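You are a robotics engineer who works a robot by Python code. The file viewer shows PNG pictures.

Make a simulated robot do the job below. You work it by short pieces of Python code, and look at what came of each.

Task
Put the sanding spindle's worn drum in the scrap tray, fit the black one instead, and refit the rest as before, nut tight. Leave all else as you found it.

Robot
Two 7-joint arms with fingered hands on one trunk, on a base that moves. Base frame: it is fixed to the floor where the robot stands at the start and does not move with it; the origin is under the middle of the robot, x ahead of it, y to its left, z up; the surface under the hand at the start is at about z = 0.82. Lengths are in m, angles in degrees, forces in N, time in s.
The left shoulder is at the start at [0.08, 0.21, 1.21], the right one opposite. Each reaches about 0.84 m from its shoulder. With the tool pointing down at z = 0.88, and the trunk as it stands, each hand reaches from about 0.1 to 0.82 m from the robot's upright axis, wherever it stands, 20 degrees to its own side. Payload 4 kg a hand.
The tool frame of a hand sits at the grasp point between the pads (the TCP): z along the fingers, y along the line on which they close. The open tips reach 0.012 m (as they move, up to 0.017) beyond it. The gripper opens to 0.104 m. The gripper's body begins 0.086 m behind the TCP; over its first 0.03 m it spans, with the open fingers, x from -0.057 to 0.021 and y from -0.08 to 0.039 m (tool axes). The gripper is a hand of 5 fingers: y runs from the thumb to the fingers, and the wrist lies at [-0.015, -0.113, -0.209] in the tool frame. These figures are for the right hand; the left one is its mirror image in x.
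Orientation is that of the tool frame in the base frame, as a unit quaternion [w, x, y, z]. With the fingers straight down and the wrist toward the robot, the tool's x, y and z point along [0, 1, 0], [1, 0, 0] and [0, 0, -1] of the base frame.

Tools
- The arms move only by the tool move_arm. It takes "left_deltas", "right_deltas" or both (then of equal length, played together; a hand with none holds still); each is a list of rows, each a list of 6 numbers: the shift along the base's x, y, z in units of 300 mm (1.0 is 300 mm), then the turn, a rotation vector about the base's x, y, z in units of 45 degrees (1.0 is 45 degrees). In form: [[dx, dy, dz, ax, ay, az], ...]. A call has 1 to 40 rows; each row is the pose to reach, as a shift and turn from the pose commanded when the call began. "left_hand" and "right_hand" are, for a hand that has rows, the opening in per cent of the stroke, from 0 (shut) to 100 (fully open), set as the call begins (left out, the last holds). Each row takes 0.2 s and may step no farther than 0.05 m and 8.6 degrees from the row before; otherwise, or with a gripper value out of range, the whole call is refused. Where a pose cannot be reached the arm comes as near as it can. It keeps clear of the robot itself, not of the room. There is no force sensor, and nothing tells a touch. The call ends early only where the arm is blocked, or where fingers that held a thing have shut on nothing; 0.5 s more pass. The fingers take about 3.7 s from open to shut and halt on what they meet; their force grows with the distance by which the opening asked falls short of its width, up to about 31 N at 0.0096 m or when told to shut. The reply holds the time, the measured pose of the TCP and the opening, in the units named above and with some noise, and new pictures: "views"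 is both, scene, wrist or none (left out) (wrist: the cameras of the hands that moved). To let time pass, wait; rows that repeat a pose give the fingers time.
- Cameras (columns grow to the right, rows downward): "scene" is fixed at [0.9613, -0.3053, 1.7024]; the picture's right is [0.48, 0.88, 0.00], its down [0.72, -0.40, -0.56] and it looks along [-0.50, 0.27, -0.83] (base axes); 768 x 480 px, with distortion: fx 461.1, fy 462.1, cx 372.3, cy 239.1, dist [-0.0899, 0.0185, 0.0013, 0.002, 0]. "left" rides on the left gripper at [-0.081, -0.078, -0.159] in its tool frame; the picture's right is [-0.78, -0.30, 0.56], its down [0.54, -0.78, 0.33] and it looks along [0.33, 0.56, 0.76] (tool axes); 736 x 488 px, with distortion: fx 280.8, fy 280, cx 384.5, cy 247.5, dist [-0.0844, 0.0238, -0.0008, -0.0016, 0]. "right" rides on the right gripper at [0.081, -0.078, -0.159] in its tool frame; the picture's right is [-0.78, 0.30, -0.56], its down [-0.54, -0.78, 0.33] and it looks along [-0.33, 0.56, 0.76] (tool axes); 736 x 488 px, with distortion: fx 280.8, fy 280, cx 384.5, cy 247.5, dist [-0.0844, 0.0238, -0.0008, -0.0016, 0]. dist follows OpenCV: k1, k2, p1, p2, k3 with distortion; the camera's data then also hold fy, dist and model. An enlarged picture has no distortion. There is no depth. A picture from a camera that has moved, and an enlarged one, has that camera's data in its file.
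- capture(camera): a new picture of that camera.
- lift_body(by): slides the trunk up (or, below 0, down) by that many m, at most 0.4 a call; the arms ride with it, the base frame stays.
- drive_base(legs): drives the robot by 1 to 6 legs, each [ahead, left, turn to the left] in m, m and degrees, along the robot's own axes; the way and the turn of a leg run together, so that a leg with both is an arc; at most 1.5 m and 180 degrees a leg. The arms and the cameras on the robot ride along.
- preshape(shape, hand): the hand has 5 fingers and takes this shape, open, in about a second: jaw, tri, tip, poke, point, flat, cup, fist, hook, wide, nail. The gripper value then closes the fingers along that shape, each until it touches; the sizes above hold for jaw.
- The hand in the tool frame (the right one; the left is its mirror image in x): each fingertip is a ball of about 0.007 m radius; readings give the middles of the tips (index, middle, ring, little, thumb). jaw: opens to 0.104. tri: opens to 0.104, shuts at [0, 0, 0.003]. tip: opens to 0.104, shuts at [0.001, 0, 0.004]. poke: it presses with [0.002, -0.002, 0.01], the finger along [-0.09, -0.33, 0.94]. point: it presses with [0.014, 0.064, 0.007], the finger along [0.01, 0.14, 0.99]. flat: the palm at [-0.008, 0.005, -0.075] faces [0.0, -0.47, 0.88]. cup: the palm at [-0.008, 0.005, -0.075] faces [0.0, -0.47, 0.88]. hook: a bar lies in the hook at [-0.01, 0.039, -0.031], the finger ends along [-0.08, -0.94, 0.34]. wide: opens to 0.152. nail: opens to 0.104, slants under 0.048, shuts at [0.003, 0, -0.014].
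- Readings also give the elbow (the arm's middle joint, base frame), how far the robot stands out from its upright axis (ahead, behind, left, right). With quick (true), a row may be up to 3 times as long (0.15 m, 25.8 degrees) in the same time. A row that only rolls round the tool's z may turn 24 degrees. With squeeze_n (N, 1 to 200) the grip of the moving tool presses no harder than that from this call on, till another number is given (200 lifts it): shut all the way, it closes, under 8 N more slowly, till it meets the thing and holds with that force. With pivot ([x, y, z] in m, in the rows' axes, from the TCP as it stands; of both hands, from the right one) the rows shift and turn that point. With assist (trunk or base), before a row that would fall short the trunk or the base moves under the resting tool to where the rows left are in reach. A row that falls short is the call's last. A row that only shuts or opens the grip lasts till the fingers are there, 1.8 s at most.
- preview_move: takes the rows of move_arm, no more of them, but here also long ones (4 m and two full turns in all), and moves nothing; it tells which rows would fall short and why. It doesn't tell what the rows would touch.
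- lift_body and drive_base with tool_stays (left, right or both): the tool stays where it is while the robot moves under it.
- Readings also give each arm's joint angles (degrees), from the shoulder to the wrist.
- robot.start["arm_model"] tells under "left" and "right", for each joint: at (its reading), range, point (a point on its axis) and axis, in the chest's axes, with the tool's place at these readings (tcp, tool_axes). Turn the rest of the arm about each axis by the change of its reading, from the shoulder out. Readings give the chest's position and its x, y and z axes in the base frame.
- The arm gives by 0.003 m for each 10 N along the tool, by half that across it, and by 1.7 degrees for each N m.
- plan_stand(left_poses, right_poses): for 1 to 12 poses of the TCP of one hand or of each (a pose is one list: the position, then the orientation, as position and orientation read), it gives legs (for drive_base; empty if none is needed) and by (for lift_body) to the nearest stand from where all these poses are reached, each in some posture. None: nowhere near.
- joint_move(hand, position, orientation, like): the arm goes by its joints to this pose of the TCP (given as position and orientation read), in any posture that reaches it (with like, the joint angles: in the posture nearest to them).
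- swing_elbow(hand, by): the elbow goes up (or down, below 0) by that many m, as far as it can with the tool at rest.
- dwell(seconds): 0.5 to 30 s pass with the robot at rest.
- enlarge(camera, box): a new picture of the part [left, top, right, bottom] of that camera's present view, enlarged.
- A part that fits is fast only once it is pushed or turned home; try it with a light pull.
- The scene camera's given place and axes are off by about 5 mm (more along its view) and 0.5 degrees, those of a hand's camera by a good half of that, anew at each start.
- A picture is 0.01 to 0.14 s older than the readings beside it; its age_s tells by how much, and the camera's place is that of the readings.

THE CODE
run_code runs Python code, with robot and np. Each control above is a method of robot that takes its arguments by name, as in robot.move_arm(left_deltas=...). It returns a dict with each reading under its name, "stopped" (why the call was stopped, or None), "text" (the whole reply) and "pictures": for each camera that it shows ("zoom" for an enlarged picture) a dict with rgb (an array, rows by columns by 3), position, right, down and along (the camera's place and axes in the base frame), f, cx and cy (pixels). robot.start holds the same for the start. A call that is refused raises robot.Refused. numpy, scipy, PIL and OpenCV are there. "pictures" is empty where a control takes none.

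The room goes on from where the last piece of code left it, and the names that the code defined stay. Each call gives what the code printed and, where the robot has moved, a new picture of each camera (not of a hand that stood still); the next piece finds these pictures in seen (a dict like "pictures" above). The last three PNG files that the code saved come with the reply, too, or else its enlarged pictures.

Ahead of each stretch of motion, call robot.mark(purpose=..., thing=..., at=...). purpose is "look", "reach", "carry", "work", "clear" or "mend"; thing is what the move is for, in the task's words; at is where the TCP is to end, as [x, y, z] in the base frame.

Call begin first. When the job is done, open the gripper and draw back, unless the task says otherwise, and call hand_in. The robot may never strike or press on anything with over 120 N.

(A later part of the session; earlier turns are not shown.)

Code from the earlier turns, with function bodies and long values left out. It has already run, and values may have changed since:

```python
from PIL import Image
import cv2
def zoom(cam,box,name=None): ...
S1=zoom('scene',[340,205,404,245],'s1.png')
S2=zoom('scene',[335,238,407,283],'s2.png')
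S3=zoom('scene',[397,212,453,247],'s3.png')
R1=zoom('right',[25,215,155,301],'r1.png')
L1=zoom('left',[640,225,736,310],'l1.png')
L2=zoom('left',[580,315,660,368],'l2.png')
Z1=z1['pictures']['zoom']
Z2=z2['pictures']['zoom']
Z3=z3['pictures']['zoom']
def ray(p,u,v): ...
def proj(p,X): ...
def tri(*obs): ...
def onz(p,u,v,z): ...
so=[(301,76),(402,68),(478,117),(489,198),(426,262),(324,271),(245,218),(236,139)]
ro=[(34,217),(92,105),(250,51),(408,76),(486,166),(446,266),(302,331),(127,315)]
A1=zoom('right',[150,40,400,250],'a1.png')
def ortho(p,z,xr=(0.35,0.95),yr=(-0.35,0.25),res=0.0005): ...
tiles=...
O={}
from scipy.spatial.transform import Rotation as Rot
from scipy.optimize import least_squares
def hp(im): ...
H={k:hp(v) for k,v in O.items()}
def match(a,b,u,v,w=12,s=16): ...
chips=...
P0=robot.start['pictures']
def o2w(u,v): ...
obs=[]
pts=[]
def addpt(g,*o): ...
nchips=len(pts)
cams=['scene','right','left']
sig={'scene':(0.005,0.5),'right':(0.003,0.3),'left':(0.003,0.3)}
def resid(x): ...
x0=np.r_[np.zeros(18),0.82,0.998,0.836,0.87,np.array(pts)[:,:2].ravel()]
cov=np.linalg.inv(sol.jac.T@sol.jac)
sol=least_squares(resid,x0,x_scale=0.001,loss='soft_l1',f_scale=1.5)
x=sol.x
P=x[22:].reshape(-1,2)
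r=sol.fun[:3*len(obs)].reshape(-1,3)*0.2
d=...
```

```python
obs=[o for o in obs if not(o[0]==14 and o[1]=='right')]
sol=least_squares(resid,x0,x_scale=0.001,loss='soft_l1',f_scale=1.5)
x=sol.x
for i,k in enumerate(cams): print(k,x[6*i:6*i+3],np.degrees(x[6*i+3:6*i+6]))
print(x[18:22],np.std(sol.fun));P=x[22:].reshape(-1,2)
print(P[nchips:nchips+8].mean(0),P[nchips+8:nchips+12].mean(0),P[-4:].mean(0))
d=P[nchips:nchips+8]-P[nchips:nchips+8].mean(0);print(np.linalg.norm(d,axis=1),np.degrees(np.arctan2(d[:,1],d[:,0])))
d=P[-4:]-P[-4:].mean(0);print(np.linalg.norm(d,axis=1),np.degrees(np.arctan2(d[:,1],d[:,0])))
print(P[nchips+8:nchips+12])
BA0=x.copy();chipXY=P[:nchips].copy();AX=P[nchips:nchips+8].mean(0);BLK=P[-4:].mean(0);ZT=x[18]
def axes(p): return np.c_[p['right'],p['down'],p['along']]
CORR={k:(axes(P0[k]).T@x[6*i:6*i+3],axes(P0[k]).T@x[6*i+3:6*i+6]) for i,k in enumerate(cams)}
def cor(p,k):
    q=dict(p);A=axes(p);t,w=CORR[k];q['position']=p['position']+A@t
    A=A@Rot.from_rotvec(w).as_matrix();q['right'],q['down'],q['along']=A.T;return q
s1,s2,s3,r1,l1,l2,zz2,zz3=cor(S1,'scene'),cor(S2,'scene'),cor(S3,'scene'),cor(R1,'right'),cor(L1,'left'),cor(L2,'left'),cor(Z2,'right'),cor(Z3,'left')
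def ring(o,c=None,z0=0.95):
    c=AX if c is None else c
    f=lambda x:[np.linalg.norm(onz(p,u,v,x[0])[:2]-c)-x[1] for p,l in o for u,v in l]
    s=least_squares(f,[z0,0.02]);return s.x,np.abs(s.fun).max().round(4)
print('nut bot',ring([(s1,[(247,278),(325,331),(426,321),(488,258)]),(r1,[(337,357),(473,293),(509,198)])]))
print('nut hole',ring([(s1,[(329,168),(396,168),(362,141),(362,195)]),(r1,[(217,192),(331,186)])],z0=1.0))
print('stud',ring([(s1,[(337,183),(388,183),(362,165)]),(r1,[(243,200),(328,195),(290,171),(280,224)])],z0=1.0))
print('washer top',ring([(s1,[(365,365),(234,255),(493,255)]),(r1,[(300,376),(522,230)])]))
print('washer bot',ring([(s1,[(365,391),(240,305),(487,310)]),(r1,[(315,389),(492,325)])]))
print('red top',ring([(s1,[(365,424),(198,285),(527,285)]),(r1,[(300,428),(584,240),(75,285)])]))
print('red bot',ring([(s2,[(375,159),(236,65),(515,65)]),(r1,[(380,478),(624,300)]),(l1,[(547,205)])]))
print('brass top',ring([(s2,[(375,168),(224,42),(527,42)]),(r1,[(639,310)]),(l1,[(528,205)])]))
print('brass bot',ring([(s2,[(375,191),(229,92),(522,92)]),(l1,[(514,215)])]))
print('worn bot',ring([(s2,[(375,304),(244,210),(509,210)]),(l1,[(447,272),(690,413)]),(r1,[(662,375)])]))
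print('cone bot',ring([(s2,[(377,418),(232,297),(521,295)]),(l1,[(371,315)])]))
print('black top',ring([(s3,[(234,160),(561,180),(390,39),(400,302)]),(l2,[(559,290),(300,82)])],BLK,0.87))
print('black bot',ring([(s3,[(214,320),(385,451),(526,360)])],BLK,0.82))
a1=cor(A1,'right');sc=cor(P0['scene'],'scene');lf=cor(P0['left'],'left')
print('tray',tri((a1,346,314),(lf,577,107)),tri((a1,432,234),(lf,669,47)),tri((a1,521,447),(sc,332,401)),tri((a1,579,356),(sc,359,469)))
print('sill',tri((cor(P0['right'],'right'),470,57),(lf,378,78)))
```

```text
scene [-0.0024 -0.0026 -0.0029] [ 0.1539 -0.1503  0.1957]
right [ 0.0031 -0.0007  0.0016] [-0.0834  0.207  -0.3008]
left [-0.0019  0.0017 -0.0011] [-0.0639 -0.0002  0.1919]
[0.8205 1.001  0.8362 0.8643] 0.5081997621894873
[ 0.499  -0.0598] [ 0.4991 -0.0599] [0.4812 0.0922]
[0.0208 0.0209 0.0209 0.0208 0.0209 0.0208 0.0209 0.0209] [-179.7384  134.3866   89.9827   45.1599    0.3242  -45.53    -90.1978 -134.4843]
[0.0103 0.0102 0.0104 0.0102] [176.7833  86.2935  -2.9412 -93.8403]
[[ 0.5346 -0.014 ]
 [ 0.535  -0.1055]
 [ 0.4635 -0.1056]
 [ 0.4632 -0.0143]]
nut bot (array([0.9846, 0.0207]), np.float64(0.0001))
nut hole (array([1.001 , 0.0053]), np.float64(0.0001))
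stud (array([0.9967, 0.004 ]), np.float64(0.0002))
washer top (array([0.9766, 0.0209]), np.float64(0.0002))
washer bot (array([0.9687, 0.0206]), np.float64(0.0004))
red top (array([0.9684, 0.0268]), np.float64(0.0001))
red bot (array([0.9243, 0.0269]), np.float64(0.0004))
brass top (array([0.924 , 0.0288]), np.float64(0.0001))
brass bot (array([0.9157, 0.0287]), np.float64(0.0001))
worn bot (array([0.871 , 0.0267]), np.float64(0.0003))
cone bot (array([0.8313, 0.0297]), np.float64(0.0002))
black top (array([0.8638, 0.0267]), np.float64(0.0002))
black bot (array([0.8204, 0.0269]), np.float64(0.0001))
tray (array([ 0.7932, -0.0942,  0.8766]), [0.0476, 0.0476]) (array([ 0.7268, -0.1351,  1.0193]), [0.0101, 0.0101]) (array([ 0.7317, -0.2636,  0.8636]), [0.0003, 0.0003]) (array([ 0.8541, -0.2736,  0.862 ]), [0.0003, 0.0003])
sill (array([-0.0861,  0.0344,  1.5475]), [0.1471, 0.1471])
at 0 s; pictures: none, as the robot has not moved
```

```python
R0=np.array([[0,1,0],[1,0,0],[0,0,-1]],float).T
def Ryaw(a): return Rot.from_euler('z',a,degrees=True).as_matrix()@R0
def q2R(q): return Rot.from_quat([q[1],q[2],q[3],q[0]]).as_matrix()
def R2q(R): q=Rot.from_matrix(R).as_quat();return [q[3],q[0],q[1],q[2]]
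AM=robot.start['arm_model']
def fk(h,q):
    m=AM[h];R=np.eye(3);t=np.zeros(3);js=[]
    for i in range(7):
        p=np.array(m['point'][i]);a=np.array(m['axis'][i]);js.append(R@p+t)
        Ri=Rot.from_rotvec(a/np.linalg.norm(a)*np.radians(q[i]-m['at'][i])).as_matrix()
        t=t+R@(p-Ri@p);R=R@Ri
    return R@np.array(m['tcp'])+t,R@np.array(m['tool_axes']).T,js
def ik(h,p,R,q0,dz=0,w=0.002):
    m=AM[h];rg=np.array(m['range']);c=np.array([0.0037,0,1.2088+dz])
    def f(q):
        a,b,_=fk(h,q);return np.r_[(a+c-p)*100,Rot.from_matrix(b@R.T).as_rotvec()*30,0.05*((q-rg.mean(1))/(rg[:,1]-rg[:,0])*2)**3,w*0.1*(q-q0)]
    s=least_squares(f,np.clip(q0,rg[:,0]+.1,rg[:,1]-.1),bounds=(rg[:,0],rg[:,1]),max_nfev=60)
    return s.x,np.linalg.norm(s.fun[:6])
for dz in (0,0.12,0.24):
    print('dz',dz)
    for sgn in (1,-1):
        q=np.array(AM['right']['at'])
        for a in range(0,271,30):
            q,e=ik('right',np.r_[AX,1.0],Ryaw(sgn*a),q,dz)
            print(sgn*a,q.round(0),round(e,2),fk('right',q)[2][3]+[0,0,1.209+dz])
            if e>0.3:break
```

```text
dz 0
0 [  22.   62.  -66.  105.   30. -101.   58.] 0.0 [ 0.3103 -0.3259  1.0603]
30 [ 35.  68. -71. 104.  52. -80.  30.] 0.0 [ 0.2924 -0.3815  1.0898]
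60 [ 38.  73. -73.  94.  79. -71.  -9.] 0.0 [ 0.2892 -0.4004  1.1152]
90 [ 33.  76. -72.  80.  99. -79. -47.] 0.0 [ 0.3095 -0.3823  1.1298]
120 [ 23.  81. -76.  62. 113. -92. -79.] 0.0 [ 0.3407 -0.3447  1.1609]
150 [  12.   88.  -85.   46.  119. -107. -109.] 0.0 [ 0.3658 -0.2902  1.196 ]
180 [   0.   95. -106.   36.  128. -115. -141.] 0.0 [ 0.3746 -0.2306  1.241 ]
210 [  -9.  101. -127.   38.  133. -115. -171.] 0.0 [ 0.3669 -0.1827  1.2816]
240 [  -0.   98. -104.   64.  104. -115. -172.] 4.99 [ 0.3723 -0.2271  1.2594]
0 [  22.   62.  -66.  105.   30. -101.   58.] 0.0 [ 0.3103 -0.3259  1.0603]
-30 [  16.   82.  -83.   97.   47. -108.  101.] 0.0 [ 0.3561 -0.3119  1.1674]
-60 [   5.  102. -104.   83.   78. -104.  134.] 0.0 [ 0.3657 -0.2559  1.2767]
-90 [  -3.  104. -113.   66.   97. -109.  152.] 0.0 [ 0.3656 -0.2119  1.2912]
-120 [  -8.  102. -119.   49.  113. -114.  170.] 0.0 [ 0.3669 -0.189   1.2837]
-150 [ -13.  101. -147.   28.  146. -115.  172.] 4.28 [ 0.3616 -0.1537  1.2858]
dz 0.12
0 [ 20.  31. -58. 100.   3. -88.  42.] 0.0 [ 0.2092 -0.2761  1.0678]
30 [ 34.  37. -66.  99.  29. -75.  12.] 0.0 [ 0.2102 -0.3218  1.0844]
60 [ 39.  50. -74.  90.  61. -68. -21.] 0.0 [ 0.2409 -0.3654  1.1314]
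90 [ 33.  59. -75.  75.  87. -73. -57.] 0.0 [ 0.2813 -0.3646  1.1729]
120 [ 22.  68. -78.  58. 102. -86. -88.] 0.0 [ 0.3255 -0.3321  1.2135]
150 [   9.   74.  -85.   41.  109. -100. -118.] 0.0 [ 0.3582 -0.2763  1.2483]
180 [  -2.   78.  -93.   29.  107. -110. -146.] 0.0 [ 0.3708 -0.2185  1.2691]
210 [  -8.   80. -102.   31.  101. -112. -171.] 0.0 [ 0.3728 -0.1883  1.2844]
240 [  -2.   83. -104.   60.   90. -109. -172.] 4.98 [ 0.3752 -0.2189  1.2976]
0 [ 20.  31. -58. 100.   3. -88.  42.] 0.0 [ 0.2092 -0.2761  1.0678]
-30 [ -12.   28.  -26.   92.  -22. -101.   60.] 0.0 [ 0.2003 -0.1923  1.056 ]
-60 [ -47.   36.   20.   78.  -51. -106.   73.] 0.0 [ 0.1822 -0.0856  1.0769]
-90 [ -59.   57.   58.   61.  -83. -103.   95.] 0.0 [0.1876 0.0095 1.1566]
-120 [ -51.   75.   89.   44. -108. -103.  126.] 0.0 [0.2422 0.0292 1.2539]
-150 [ -39.   79.   98.   31. -105. -111.  157.] 0.0 [ 0.2937 -0.009   1.2768]
-180 [ -38.   79.   96.   42.  -90. -113.  172.] 2.47 [ 0.2978 -0.0136  1.2769]
dz 0.24
0 [ 20.  17. -55.  86.  -8. -66.  39.] 0.0 [ 0.1441 -0.2519  1.1594]
30 [ 29.  18. -55.  85.  18. -59.  -5.] 0.0 [ 0.1404 -0.2646  1.1607]
60 [ 32.  29. -60.  76.  48. -62. -41.] 0.0 [ 0.1828 -0.2974  1.182 ]
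90 [ 27.  43. -66.  61.  74. -70. -72.] 0.0 [ 0.2465 -0.3165  1.2255]
120 [  15.   55.  -70.   41.   90.  -82. -103.] 0.0 [ 0.3056 -0.2891  1.2717]
150 [  -2.   62.  -71.   18.   91.  -95. -134.] 0.0 [ 0.3403 -0.2181  1.3056]
180 [ -16.   66.  -63.    2.   74. -102. -163.] 0.61 [ 0.3415 -0.1513  1.3205]
0 [ 20.  17. -55.  86.  -8. -66.  39.] 0.0 [ 0.1441 -0.2519  1.1594]
-30 [ -4.  21. -38.  78. -22. -83.  72.] 0.0 [ 0.1692 -0.2154  1.1634]
-60 [-34.  28.  -1.  64. -36. -95.  92.] 0.0 [ 0.181  -0.1407  1.1761]
-90 [ -46.   43.   32.   45.  -55. -100.  113.] 0.0 [ 0.2032 -0.0625  1.2201]
-120 [-41.  61.  71.  22. -86. -99. 140.] 0.0 [ 0.2617 -0.0259  1.3005]
-150 [ -25.   66.   86.    3.  -89. -103.  172.] 0.48 [ 0.3169 -0.0763  1.3284]
at 0 s; pictures: none, as the robot has not moved
```

```python
st=robot.start
def row(p0,Ra,p,R): return list(np.r_[(np.array(p)-p0)/0.3,np.degrees(Rot.from_matrix(R@Ra.T).as_rotvec())/45])
p0=np.array(st['right_position']);Ra=q2R(st['right_orientation'])
for seq in ([0,20,40,60,80,100,120,140,160,179],[0,-20,-40,-60,-80,-100,-120,-140]):
    r=robot.preview_move(right_deltas=[row(p0,Ra,np.r_[AX,1.0],Ryaw(a)) for a in seq]);print(r['text'])
print(r.keys())
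```

```text
every row is in reach
right fingertips at the last pose, as now bent (base frame): [[0.44, -0.066, 0.997], [0.44, -0.049, 0.996], [0.44, -0.032, 1.0], [0.442, -0.017, 1.019], [0.557, -0.062, 0.998]]
right hand would fall short: row 8 (row 8: joint 3, 7 at its end (1 is at the shoulder); short by 0.001 m and 5.0 degrees; another posture of the arm reaches the last pose; with assist the robot looks for a place from which the rows are in reach)
right fingertips at the last pose, as now bent (base frame): [[0.458, -0.103, 0.997], [0.446, -0.09, 0.996], [0.435, -0.077, 1.0], [0.427, -0.064, 1.019], [0.544, -0.023, 0.998]]
dict_keys(['stopped', 'text', 'right hand would fall short', 'right fingertips at the last pose, as now bent (base frame)', 'pictures'])
at 0 s; pictures: scene
```

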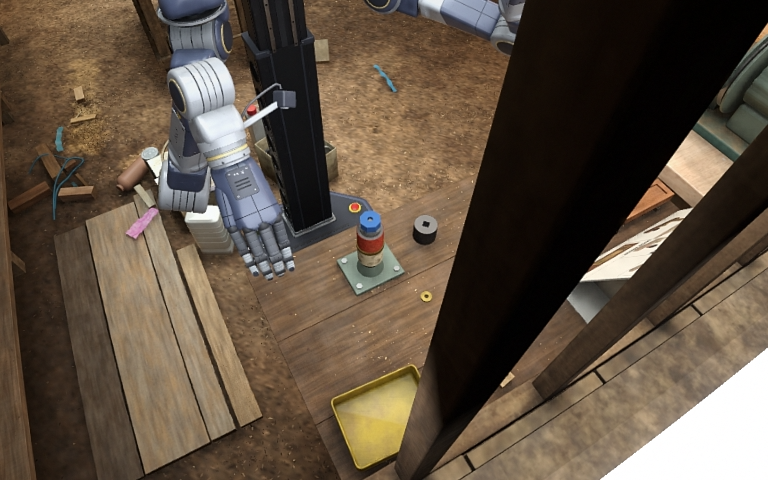

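```python
from scipy.spatial.transform import Slerp
from scipy.ndimage import gaussian_filter1d
CMD={h:[np.array(st[h+'_position']),q2R(st[h+'_orientation'])] for h in('left','right')}
LOG=[]
def yawof(R): M=R@R0.T;return np.degrees(np.arctan2(M[1,0],M[0,0]))
def show(r,hs=('right',)):
    print('t',r['time'],'stopped',r['stopped'],'chest',r['chest position'],'base',r['robot x, y, heading'])
    for h in hs:
        R=q2R(r[h+'_orientation']);p=np.array(r[h+'_position'])
        print(h,p,'err mm',((p-CMD[h][0])*1000).round(1),'yaw %.1f'%yawof(R),'rot err',np.degrees(Rot.from_matrix(R@CMD[h][1].T).as_rotvec()).round(2),'grip',r[h+'_grip_width'])
        print('  tips',r[h+'_fingertips'],'\n  q',r[h+'_joint angles'],'elbow',r[h+'_elbow'])
def plan(h,wps,blend=0.5):
    # wps: (pos, R, step m/row, step deg/row); returns fine trajectory in row time
    p,R=CMD[h];T=[0];Ps=[p];Rs=[R]
    for w in wps:
        v=w[2] if len(w)>2 else 0.035;o=w[3] if len(w)>3 else 7.5
        d=max(np.linalg.norm(np.array(w[0])-Ps[-1])/v,np.degrees(Rot.from_matrix(w[1]@Rs[-1].T).magnitude())/o,0.05)
        T.append(T[-1]+d);Ps.append(np.array(w[0],float));Rs.append(w[1])
    pad=1.6*blend
    t=np.arange(-4*blend,T[-1]+4*blend,0.02);tc=np.clip(t,0,T[-1])
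    P=np.c_[[np.interp(tc,T,np.array(Ps)[:,i]) for i in range(3)]].T
    Q=Slerp(T,Rot.from_matrix(Rs))(tc).as_quat()
    for i in range(1,len(Q)):
        if Q[i]@Q[i-1]<0:Q[i]*=-1
    P=gaussian_filter1d(P,blend/0.02,axis=0,mode='nearest');Q=gaussian_filter1d(Q,blend/0.02,axis=0,mode='nearest')
    n=int(np.ceil(T[-1]+2*pad));out=[]
    for s in np.linspace(-pad,T[-1]+pad,n+1)[1:-1]:
        i=np.argmin(abs(t-s));out.append((P[i],Rot.from_quat(Q[i]).as_matrix()))
    out.append((Ps[-1],Rs[-1]));return out
def mkargs(tr):
    n=max(len(v) for v in tr.values());a={}
    for h,v in tr.items():
        v=list(v)+[v[-1]]*(n-len(v));a[h+'_deltas']=[[float(x) for x in row(*CMD[h],p,R)] for p,R in v]
    return a
def run(tr,grip=None,quiet=False,**kw):
    global last
    a=mkargs(tr)
    pv=robot.preview_move(**a)
    if 'fall short' in pv['text']: raise RuntimeError(pv['text'])
    for h,g in (grip or {}).items(): a[h+'_hand']=float(np.clip(g/0.104*100,0,100))
    last=robot.move_arm(**a,**kw)
    for h,v in tr.items(): CMD[h]=[np.array(v[-1][0]),v[-1][1]]
    LOG.append(last)
    if not quiet: show(last,tuple(tr))
    if last['stopped']: raise RuntimeError(last['text'])
    return last
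def go(h,wps,grip=None,**kw): return run({h:plan(h,wps)},None if grip is None else {h:grip},**kw)
def grip(h,g,n=1,**kw): return run({h:[tuple(CMD[h])]*n},{h:g},**kw)
def tcp_for(xy,z,yaw,off): return np.r_[xy,z]-Ryaw(yaw)@np.r_[off,0]
def mark(pu,th,at): robot.mark(purpose=pu,thing=th,at=[float(v) for v in at])
OFFN=np.array([-0.0025,0.0])
tgt=tcp_for(AX,1.035,-22.5,OFFN)
mark('reach','nut',tcp_for(AX,1.001,-22.5,OFFN))
r=robot.preshape(shape='tri',hand='right');show(r)
go('right',[(tgt+[0,0,0.035],Ryaw(-22.5)),(tgt,Ryaw(-22.5),0.02)],grip=0.056)
```

```text
t 0.9 stopped None chest [0.0037, -0.0, 1.2088] base [-0.0009, -0.0005, -0.1]
right [ 0.5343 -0.2524  1.1228] err mm [-0.1 -0.4  0.4] yaw -0.0 rot err [-0.16  0.    0.  ] grip 0.1022
  tips [[0.0079, 0.0572, 0.0025], [-0.008, 0.0587, 0.0044], [-0.0253, -0.0085, -0.05], [-0.0364, -0.0095, -0.0553], [-0.0009, -0.0577, 0.0017]] 
  q [29.8, 65.0, -25.3, 97.8, 32.6, -115.6, 15.4] elbow [0.3025, -0.3493, 1.0663]
t 4.1 stopped None chest [0.0028, 0.0011, 1.2098] base [-0.0009, -0.0005, -0.1]
right [ 0.5005 -0.0579  1.0362] err mm [ 0.5 -0.4  1.2] yaw -22.4 rot err [-0.13  0.19  0.07] grip 0.0553
  tips [[0.0079, 0.0349, 0.0045], [-0.0082, 0.0346, 0.0046], [-0.0253, -0.0066, -0.0552], [-0.0356, -0.0085, -0.0606], [-0.0008, -0.0367, 0.0029]] 
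  q [17.9, 84.0, -77.0, 99.5, 47.8, -108.6, 91.8] elbow [0.3584, -0.3201, 1.1743]
at 4 s; pictures: scene, right
```

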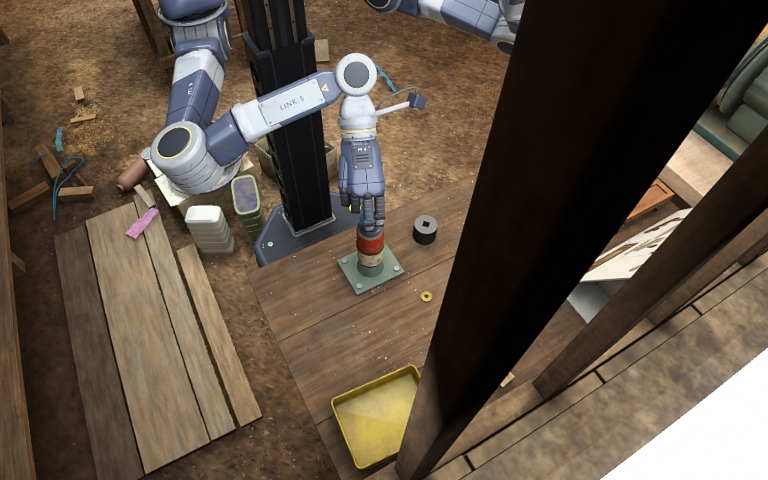

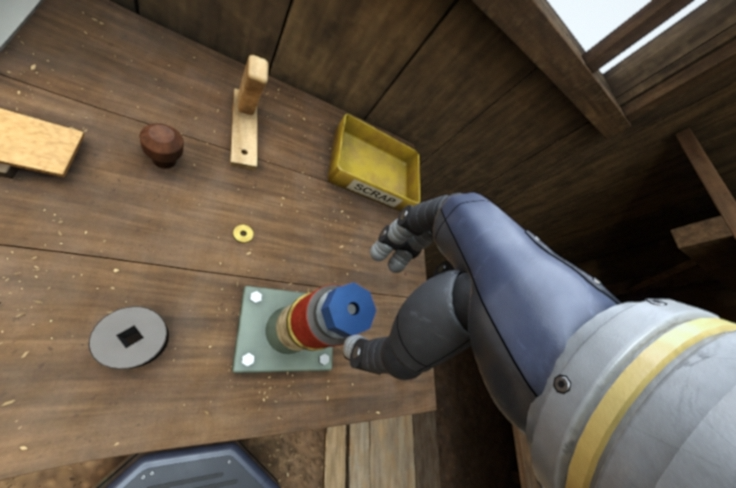

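```python
from PIL import ImageDraw
def circ(c,z,r,n=72): a=np.linspace(0,2*np.pi,n+1);return np.c_[c[0]+r*np.cos(a),c[1]+r*np.sin(a),np.full(n+1,z)]
def octa(c,z,a0,r=0.0209,n=8): a=np.radians(a0)+np.linspace(0,2*np.pi,n+1);return np.c_[c[0]+r*np.cos(a),c[1]+r*np.sin(a),np.full(n+1,z)]
def tipsW(r,h): return np.array(r[h+'_fingertips'])@q2R(r[h+'_orientation']).T+r[h+'_position']
def overlay(p,lines=(),balls=(),name='ov.png',sc=1):
    im=Image.fromarray(p['rgb']);im=im.resize((im.width*sc,im.height*sc),Image.BICUBIC);d=ImageDraw.Draw(im)
    for L in lines: d.line([tuple(u*sc) for u in proj(p,L)],fill=(0,255,0),width=1)
    for b in balls:
        o=b-p['position'];o/=np.linalg.norm(o);e1=np.cross(o,[0.1,0.2,1]);e1/=np.linalg.norm(e1);e2=np.cross(o,e1);a=np.linspace(0,6.3,30)
        d.line([tuple(u*sc) for u in proj(p,b+0.007*(np.outer(np.cos(a),e1)+np.outer(np.sin(a),e2)))],fill=(255,0,255),width=1)
    im.save(name)
V1raw=zoom('right',[270,215,470,375]);v1=cor(V1raw,'right');V1st=last
overlay(v1,[octa(AX,1.001,0),circ(AX,0.9684,0.0268)],tipsW(last,'right'),'ov1.png',2)
V1b=zoom('right',[80,280,290,385],'v1b.png')
s=cor(zoom('scene',[320,175,420,255]),'scene');overlay(s,[],tipsW(last,'right'),'ov2.png')
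```

```text
at 4 s; pictures: ov1.png, v1b.png, ov2.png
```

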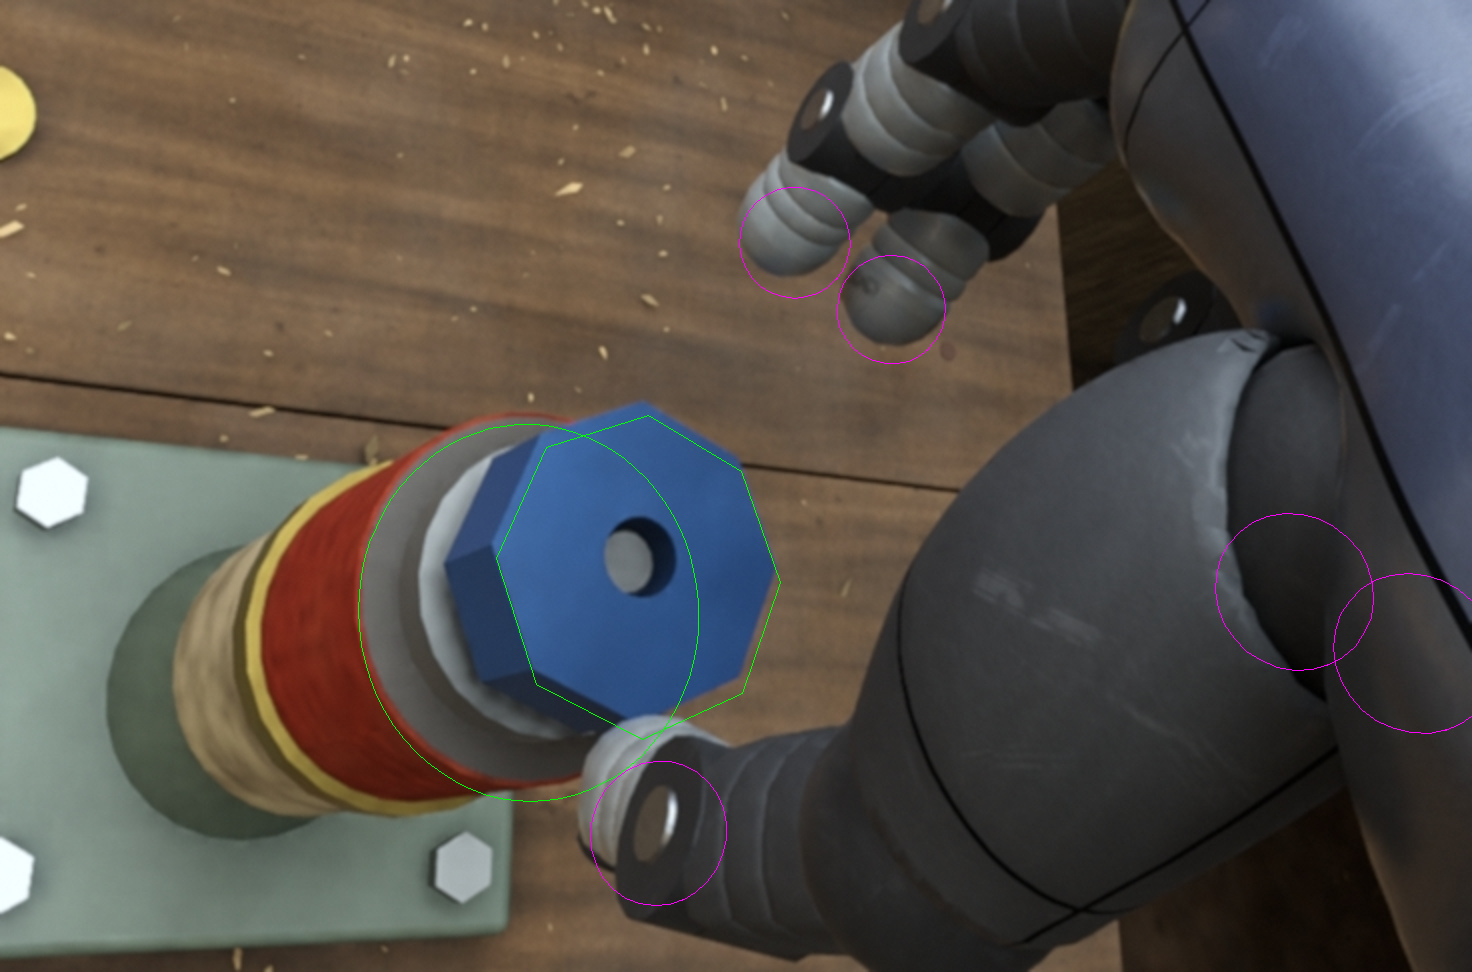

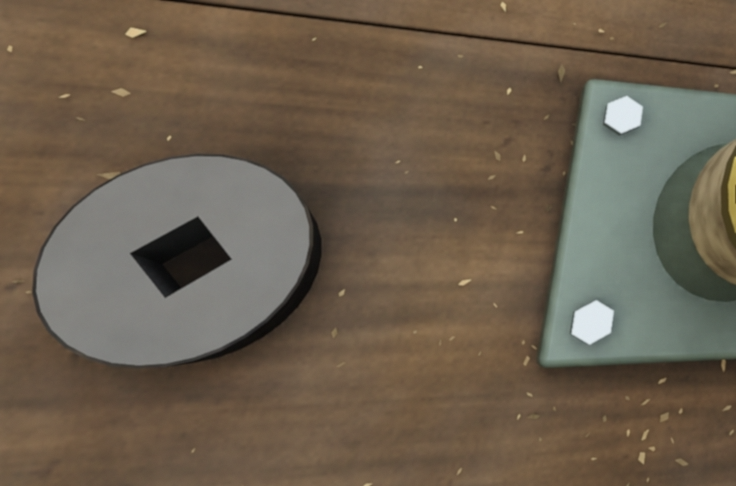

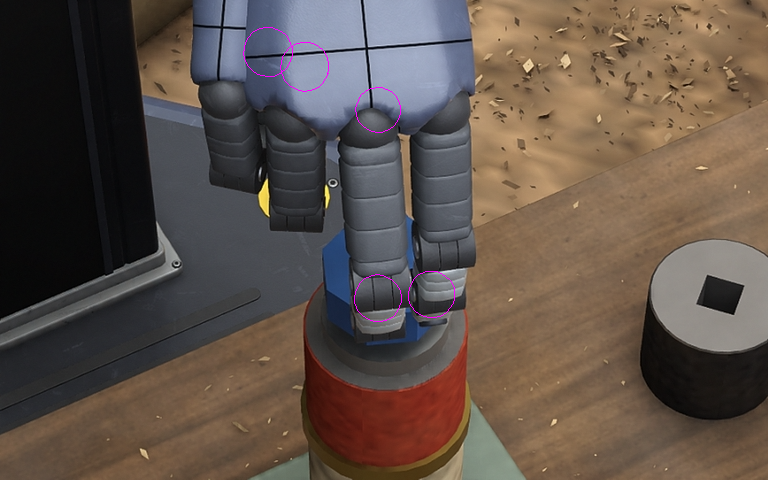

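```python
VIEWS=[(k,P0[k]) for k in cams]
OBS=[(i,cams.index(k),d) for i,k,d in obs]
FIX=[] # (world point, view, dir, sigma)
def addview(k,p): VIEWS.append((k,{a:b for a,b in p.items() if a!='rgb'}));return len(VIEWS)-1
def addobs(vi,i,p,u,v):
    A=axes(VIEWS[vi][1])@np.linalg.inv(axes(p));OBS.append((i,vi,A@ray(p,u,v)[1]))
def autochips(vi,p):
    k=VIEWS[vi][0];pc=cor(p,k);Hh=hp(ortho(pc,0.82));n=0
    for i,c in enumerate(chips):
        q,m=match(H['scene'],Hh,*c)
        if m>0.8:
            X=o2w(*q)
            if np.linalg.norm(X[:2]-chipXY[i])<0.005: addobs(vi,i,p,*proj(pc,X)[0]);n+=1
    return n
def BA():
    global AX,BLK,ZT,chipXY,ZS,BAx
    nv=len(VIEWS);I=np.array([o[0] for o in OBS]);Vv=np.array([o[1] for o in OBS]);D=np.array([o[2] for o in OBS]);G=np.array([int(p[2]) for p in pts])
    def f(x):
        C=x[:18].reshape(3,6);zs=x[18:22];P=x[22:22+2*len(pts)].reshape(-1,2);N=x[22+2*len(pts):].reshape(-1,6)
        pos=[];Rs=[]
        for j,(k,p) in enumerate(VIEWS):
            A=axes(p);c=C[cams.index(k)];pos.append(p['position']+A@c[:3]+N[j,:3]);Rs.append(Rot.from_rotvec(A@c[3:]+N[j,3:]).as_matrix())
        pos=np.array(pos);Rs=np.array(Rs)
        X=np.c_[P,zs[G]][I]-pos[Vv];r=[np.cross(X,np.einsum('nij,nj->ni',Rs[Vv],D)).ravel()/0.0002]
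        for Xw,vi,d,s in FIX: r.append(np.cross(Xw-pos[vi],Rs[vi]@d)/s)
        for i,k in enumerate(cams): r+=[C[i,:3]/sig[k][0],np.degrees(C[i,3:])/sig[k][1]]
        r+=[N[:,:3].ravel()/0.0004,np.degrees(N[:,3:]).ravel()/0.08,[(zs[0]-0.82)/0.003],(P[nchips:nchips+8].mean(0)-P[nchips+8:nchips+12].mean(0))/0.0003]
        return np.concatenate(r)
    s=least_squares(f,np.r_[np.zeros(18),BA0[18:],np.zeros(6*nv)],x_scale=0.001,loss='soft_l1',f_scale=1.5,max_nfev=40);x=s.x;BAx=x
    P=x[22:22+2*len(pts)].reshape(-1,2)
    for i,k in enumerate(cams): CORR[k]=(x[6*i:6*i+3],x[6*i+3:6*i+6]);print(k,x[6*i:6*i+3]*1000,np.degrees(x[6*i+3:6*i+6]))
    AX=P[nchips:nchips+8].mean(0);BLK=P[-4:].mean(0);ZT=x[18];ZS=x[18:22];chipXY=P[:nchips]
    e=np.linalg.norm(s.fun[:3*len(OBS)].reshape(-1,3),axis=1)*0.2
    print('z',ZS,'AX',AX,'BLK',BLK,'rms',np.std(s.fun),'out',[(OBS[i][:2],e[i].round(1)) for i in np.where(e>0.6)[0]])
    print('sd',np.sqrt(np.diag(np.linalg.inv(s.jac.T@s.jac)))[[18,19,22+2*nchips,23+2*nchips]],'nutR',np.linalg.norm(P[nchips:nchips+8]-AX,axis=1).mean())
    OBS[:]=[o for o,ee in zip(OBS,e) if ee<1.2]
def addnear(vi,p,uvs,ids):
    pc=cor(p,VIEWS[vi][0]);P=BA0[22:].reshape(-1,2)
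    U=proj(pc,np.array([[*P[i],BA0[18+int(pts[i][2])]] for i in ids]))
    for u in uvs: addobs(vi,ids[np.argmin(np.linalg.norm(U-u,axis=1))],p,*u)
NUT=list(range(nchips,nchips+8));BOLT=list(range(nchips+8,nchips+12));BC=list(range(nchips+12,nchips+16))
vi=addview('right',V1raw)
addnear(vi,V1raw,np.array([(646,400),(741,459),(777,567),(741,675),(532,669),(490,543),(543,433)])/2,NUT)
addnear(vi,V1raw,np.array([(52,492),(463,867)])/2,BOLT);addnear(vi,V1b,[(623,115),(593,322)],BOLT);addnear(vi,V1b,[(199,216),(232,259),(165,297),(130,254)],BC)
print(autochips(vi,V1raw),autochips(vi,V1b))
T=tipsW(V1st,'right')
FIX+=[(T[0],vi,ray(V1raw,396,111)[1],0.0008),(T[1],vi,ray(V1raw,447.5,146)[1],0.0008)]
BA()
```

```text
7 2
scene [-6.3543  2.1359  2.1277] [-0.0789  0.2086 -0.0825]
right [ 2.1351 -1.015   1.7988] [-0.4695  0.1509  0.345 ]
left [0.4693 2.5172 1.4927] [ 0.0752  0.0245 -0.0034]
z [0.8181 0.9992 0.8338 0.862 ] AX [ 0.4993 -0.0605] BLK [0.4819 0.092 ] rms 0.5273563705755374 out [((3, 0), np.float64(0.6))]
sd [0.0017 0.0014 0.0008 0.0011] nutR 0.02095615775039736
at 4 s; pictures: none, as the robot has not moved
```

```python
ZN=0.9955
mark('reach','nut',np.r_[AX,ZN])
go('right',[(np.r_[AX,1.02],Ryaw(-22.5),0.015),(np.r_[AX,ZN],Ryaw(-22.5),0.012)],quiet=True)
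grip('right',0.026,n=1)
def look(box=[290,200,450,340],name='h.png',h='right'): return zoom(h,box,name)
G1=look();G1st=last
Sg=zoom('scene',[330,195,410,260],'sg.png')
```

```text
t 6.7 stopped None chest [0.0017, 0.0012, 1.2084] base [-0.001, -0.0005, -0.1]
right [ 0.4972 -0.061   0.9956] err mm [-2.1 -0.5  0.1] yaw -22.5 rot err [-0.06  0.1   0.01] grip 0.0303
  tips [[0.009, 0.0234, 0.0021], [-0.0102, 0.0209, 0.0029], [-0.0251, -0.0071, -0.0607], [-0.0366, -0.0071, -0.068], [0.0015, -0.025, 0.0025]] 
  q [19.6, 82.4, -84.2, 100.5, 46.5, -103.2, 95.8] elbow [0.3505, -0.3277, 1.1706]
at 7 s; pictures: scene, right, h.png, sg.png
```

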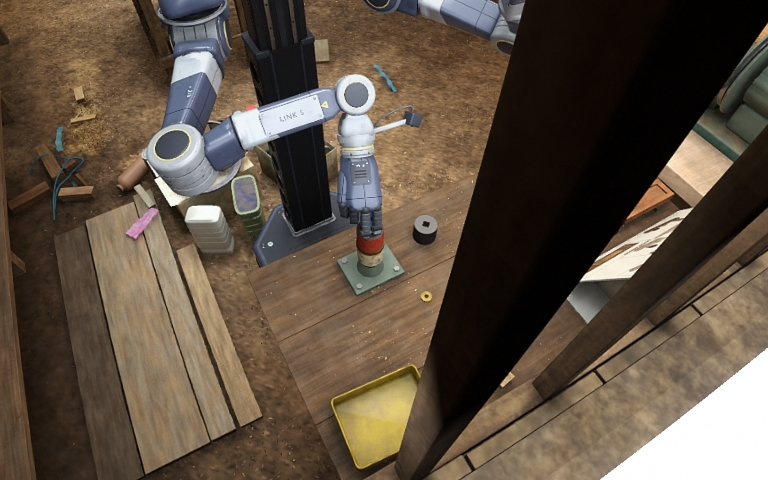

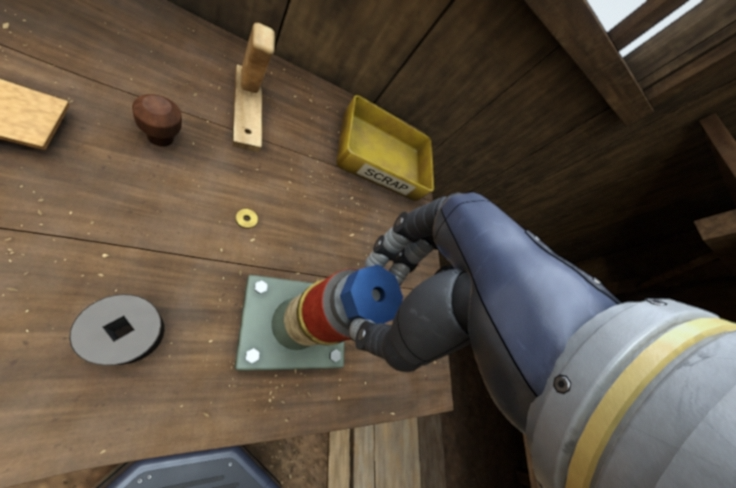

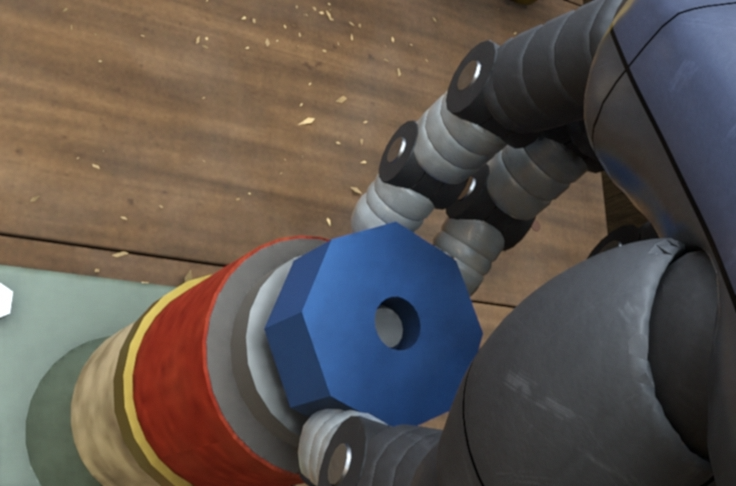

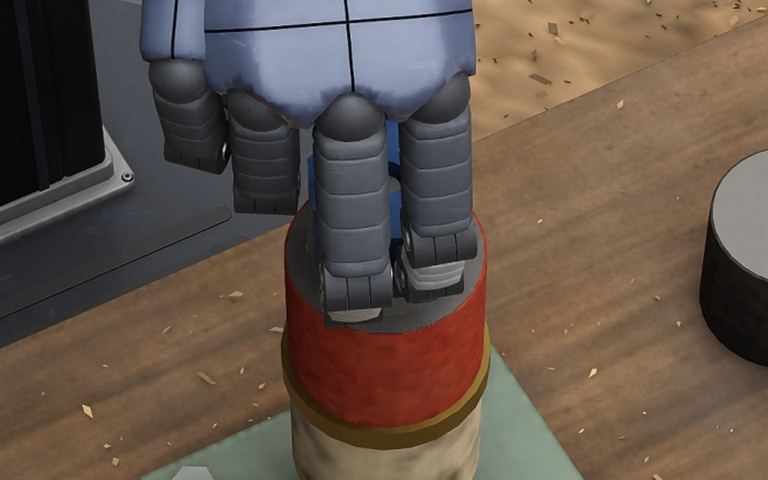

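```python
def turn(h,a0,a1,z0,z1,xy,rate=7.5,**kw):
    n=max(1,int(np.ceil(abs(a1-a0)/45)))
    return go(h,[(np.r_[xy,z0+(z1-z0)*i/n],Ryaw(a0+(a1-a0)*i/n),0.02,rate) for i in range(1,n+1)],**kw)
mark('work','nut',np.r_[AX,ZN+0.001])
turn('right',-22.5,22.5,ZN,ZN+0.0003,AX)
G2=look();G2st=last
Sg=zoom('scene',[330,195,410,260],'sg.png')
```

```text
t 8.8 stopped None chest [0.0038, 0.0003, 1.2088] base [-0.0009, -0.0005, -0.1]
right [ 0.4977 -0.0608  0.9966] err mm [-1.6 -0.3  0.8] yaw 22.3 rot err [ 0.    0.   -0.23] grip 0.0318
  tips [[0.0086, 0.0235, 0.0031], [-0.0094, 0.0228, 0.0029], [-0.0257, -0.0039, -0.0658], [-0.0366, -0.0051, -0.0708], [-0.0011, -0.0245, 0.0026]] 
  q [36.4, 81.7, -84.3, 106.0, 56.2, -72.4, 49.0] elbow [0.3073, -0.4006, 1.1615]
at 9 s; pictures: scene, right, h.png, sg.png
```

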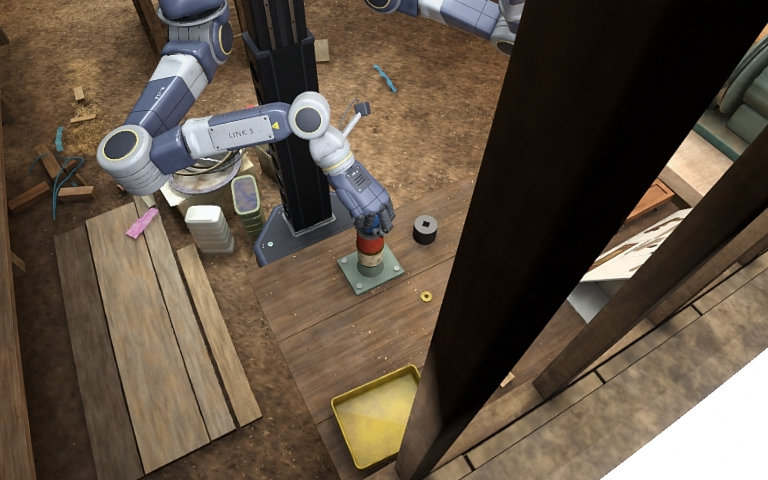

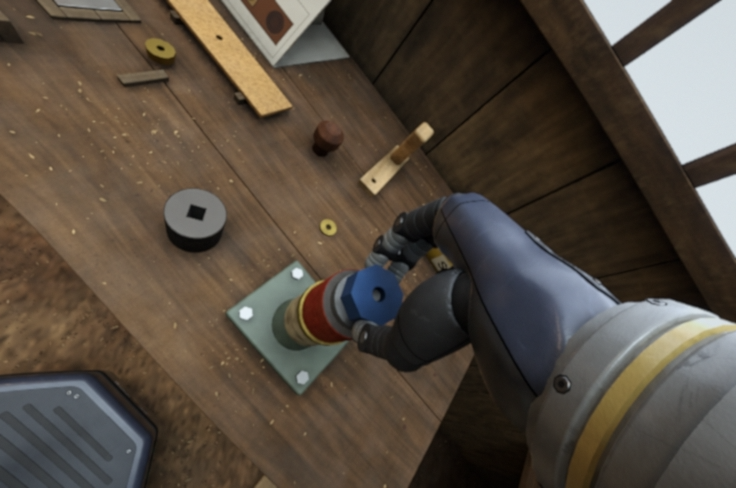

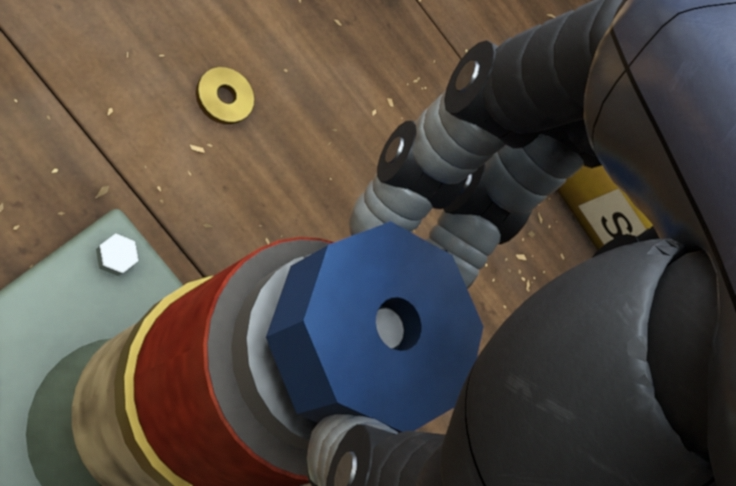

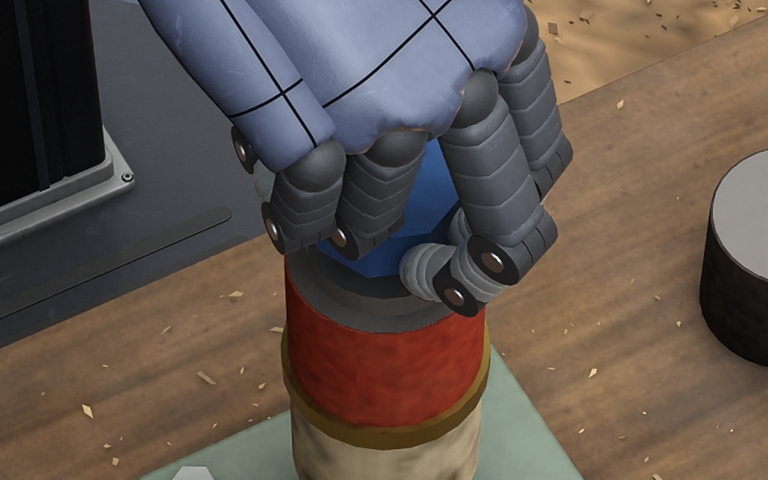

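```python
G2b=zoom('right',[150,170,360,400]);G2c=zoom('right',[160,170,310,270])
AXR=np.array([0.4978,-0.0607])
turn('right',22.5,157.5,ZN+0.0003,ZN+0.0015,AXR)
G3=look();G3st=last
Sg=zoom('scene',[330,195,410,260],'sg.png')
```

```text
t 13.3 stopped None chest [0.0055, 0.0024, 1.2096] base [-0.0009, -0.0005, -0.1]
right [ 0.4987 -0.058   0.9973] err mm [0.9 2.7 0.3] yaw 157.4 rot err [ 0.48 -0.09 -0.09] grip 0.0318
  tips [[0.0077, 0.0239, 0.0035], [-0.0093, 0.0223, 0.0029], [-0.0257, -0.0039, -0.0658], [-0.0366, -0.0051, -0.0708], [-0.0011, -0.0245, 0.0026]] 
  q [9.4, 84.2, -76.6, 45.4, 110.3, -113.0, -114.3] elbow [0.373, -0.2775, 1.1758]
at 13 s; pictures: scene, right, h.png, sg.png
```

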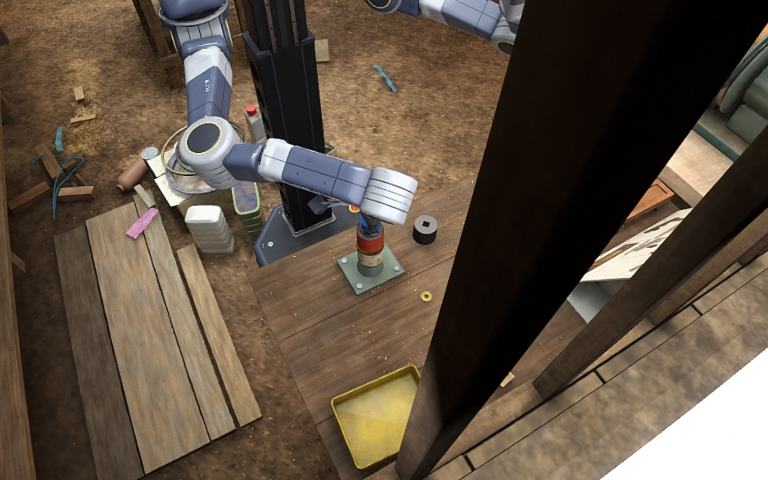

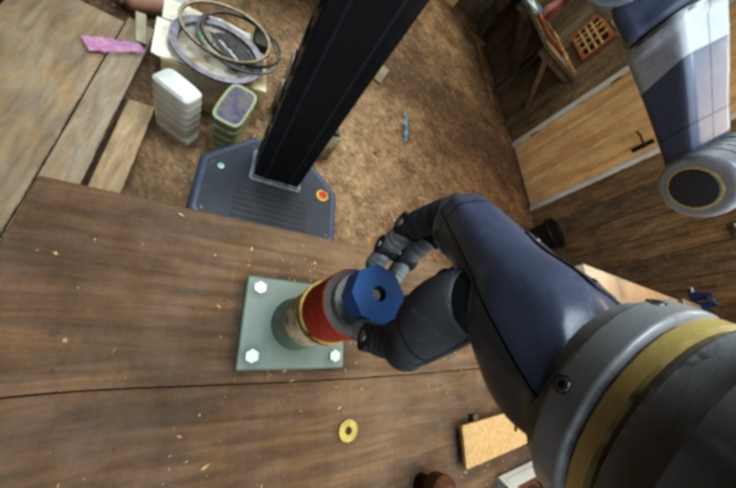

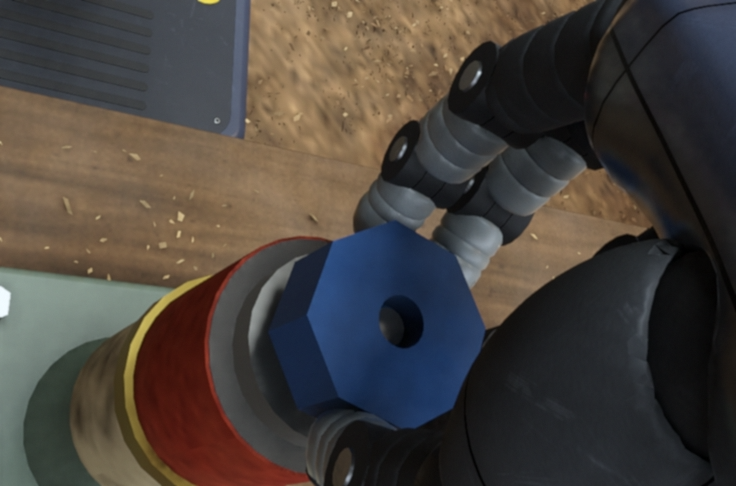

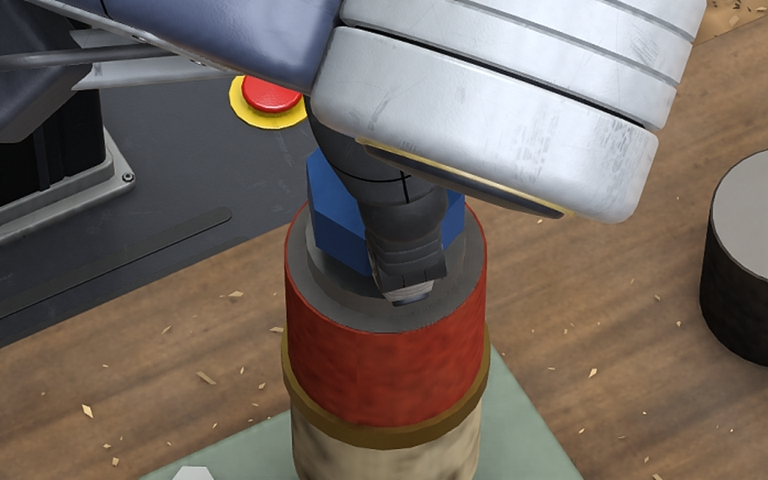

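```python
G3b=zoom('right',[180,265,400,480])
def bolts_auto(vi,p):
    pc=cor(p,VIEWS[vi][0]);P=BAx[22:22+2*len(pts)].reshape(-1,2);n=0
    for i in BOLT:
        o=ortho(pc,ZS[2],(P[i][0]-0.011,P[i][0]+0.011),(P[i][1]-0.011,P[i][1]+0.011),0.0002).astype(float)
        g=o[...,2];c=g[50:60,50:60].mean();b=np.median(np.r_[g[0],g[-1],g[:,0],g[:,-1]])
        if c<b+45 or (g==0).any(): continue
        nl,lab,stt,cen=cv2.connectedComponentsWithStats((g>0.25*b+0.75*c).astype(np.uint8));l=lab[55,55]
        if 2400<stt[l,4]<4300:
            addobs(vi,i,p,*proj(pc,[P[i][0]+0.011-cen[l][1]*0.0002,P[i][1]+0.011-cen[l][0]*0.0002,ZS[2]])[0]);n+=1
        else: print('area',stt[l,4])
    return n
vi=addview('right',G2b);print(bolts_auto(vi,G2b),autochips(vi,G2b),autochips(vi,G2))
vi=addview('right',G3b);print(bolts_auto(vi,G3b),autochips(vi,G3b))
vi=addview('right',G1);print(autochips(vi,G1));addnear(vi,G1,[(394,222),(457,262),(483,335),(325,242),(302,313),(333,397)],NUT)
BA()
def fitnut(p,top,bot=(),z0=1.0,a0=0,c=None):
    def f(x):
        cc=x[2:4] if c is None else c;r=[]
        for l,dz in((top,0),(bot,-0.0164)):
            U=proj(p,octa(cc,x[0]+dz,x[1]))
            for u in l: r+=list(U[np.argmin(np.linalg.norm(U-u,axis=1))]-u)
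        return r
    s=least_squares(f,[z0,a0]+(list(AX) if c is None else []),x_scale=[0.001,1]+([0.001]*2 if c is None else []));return s.x,np.abs(s.fun).max().round(1)
print(fitnut(cor(S1,'scene'),so,[(247,278),(325,331),(426,321),(488,258)],c=AX))
print(fitnut(cor(Sg,'scene'),[(307,158),(314,208)],[(317,246),(363,276),(464,226)],c=AX))
print(fitnut(cor(G1,'right'),[(394,222),(457,262),(483,335),(325,242),(302,313),(333,397)],c=AX))
print(fitnut(cor(G3,'right'),[(394,221),(457,256),(485,329),(328,247),(306,316),(341,400)],c=AX))
```

```text
3 11 5
3 8
5
scene [-6.5166  0.9949  0.4091] [-0.0315  0.2166 -0.0404]
right [ 2.4814 -0.4069 -0.3629] [-0.5467  0.1883  0.3701]
left [-1.0741  3.3001 -0.5503] [0.0729 0.0211 0.0494]
z [0.8188 1.0002 0.8347 0.8629] AX [ 0.4978 -0.0597] BLK [0.4805 0.0931] rms 1.6708682802068047 out [((3, 0), np.float64(0.6)), ((6, 5), np.float64(7.3)), ((28, 6), np.float64(1.2)), ((26, 6), np.float64(0.6))]
sd [0.0012 0.0009 0.0004 0.0004] nutR 0.02100549241173303
(array([ 1.0003, -0.2966]), np.float64(2.0))
(array([1.0016, 2.0369]), np.float64(2.6))
(array([0.9992, 0.4851]), np.float64(7.1))
(array([1.0009, 3.2442]), np.float64(4.2))
at 13 s; pictures: 058_zoom.png
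```

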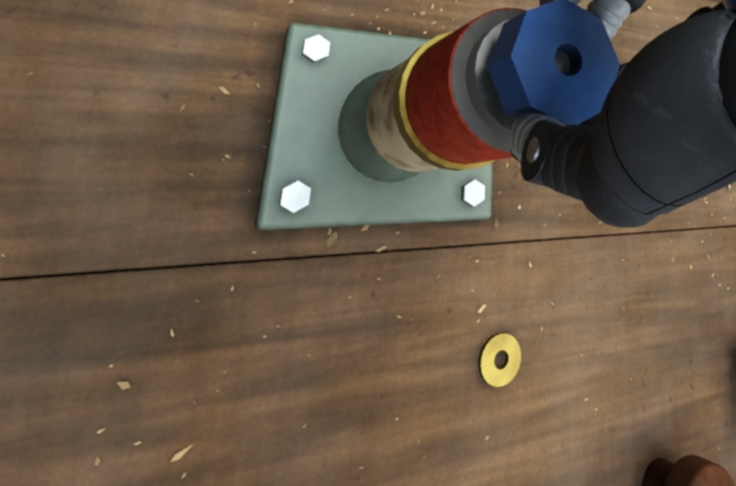

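```python
BA()
mark('work','nut',np.r_[AX,ZN+0.005])
zc=CMD['right'][0][2]
grip('right',0.055,quiet=True)
turn('right',157.5,-65,zc,zc,AXR,rate=13)
N1=zoom('scene',[340,205,404,245],'n1.png')
H1=look()
```

```text
scene [-6.5851  0.8968 -0.187 ] [-0.0427  0.2248 -0.0347]
right [ 2.5059 -0.5683 -0.4106] [-0.5746  0.1798  0.3818]
left [-1.547   3.1477 -0.3486] [0.0565 0.0501 0.0619]
z [0.8185 1.0002 0.8345 0.8626] AX [ 0.4979 -0.0596] BLK [0.4805 0.0933] rms 0.6060175959856764 out [((3, 0), np.float64(0.6)), ((28, 6), np.float64(1.2)), ((26, 6), np.float64(0.6))]
sd [0.0012 0.0009 0.0004 0.0004] nutR 0.02101659925170801
Traceback (most recent call last):
  File "code19", line 6, in <module>
    turn('right',157.5,-65,zc,zc,AXR,rate=13)
    ~~~~^^^^^^^^^^^^^^^^^^^^^^^^^^^^^^^^^^^^^
  File "code16", line 4, in turn
    return go(h,[(np.r_[xy,z0+(z1-z0)*i/n],Ryaw(a0+(a1-a0)*i/n),0.02,rate) for i in range(1,n+1)],**kw)
  File "code12", line 48, in go
    def go(h,wps,grip=None,**kw): return run({h:plan(h,wps)},None if grip is None else {h:grip},**kw)
                                         ~~~^^^^^^^^^^^^^^^^^^^^^^^^^^^^^^^^^^^^^^^^^^^^^^^^^^^^^^^^^
  File "code12", line 40, in run
    if 'fall short' in pv['text']: raise RuntimeError(pv['text'])
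                                   ^^^^^^^^^^^^^^^^^^^^^^^^^^^^^^
RuntimeError: right hand would fall short: row 15, 16, 17, 18, 19 (row 15: joint 6, 7 at its end (1 is at the shoulder); short by 0.002 m and 120.0 degrees; another posture of the arm reaches the last pose; with assist the robot looks for a place from which the rows are in reach)
right fingertips at the last pose, as now bent (base frame): [[0.52, -0.089, 0.993], [0.504, -0.097, 0.993], [0.472, -0.066, 1.053], [0.461, -0.069, 1.06], [0.482, -0.029, 0.994]]
at 15 s; pictures: scene, right
```

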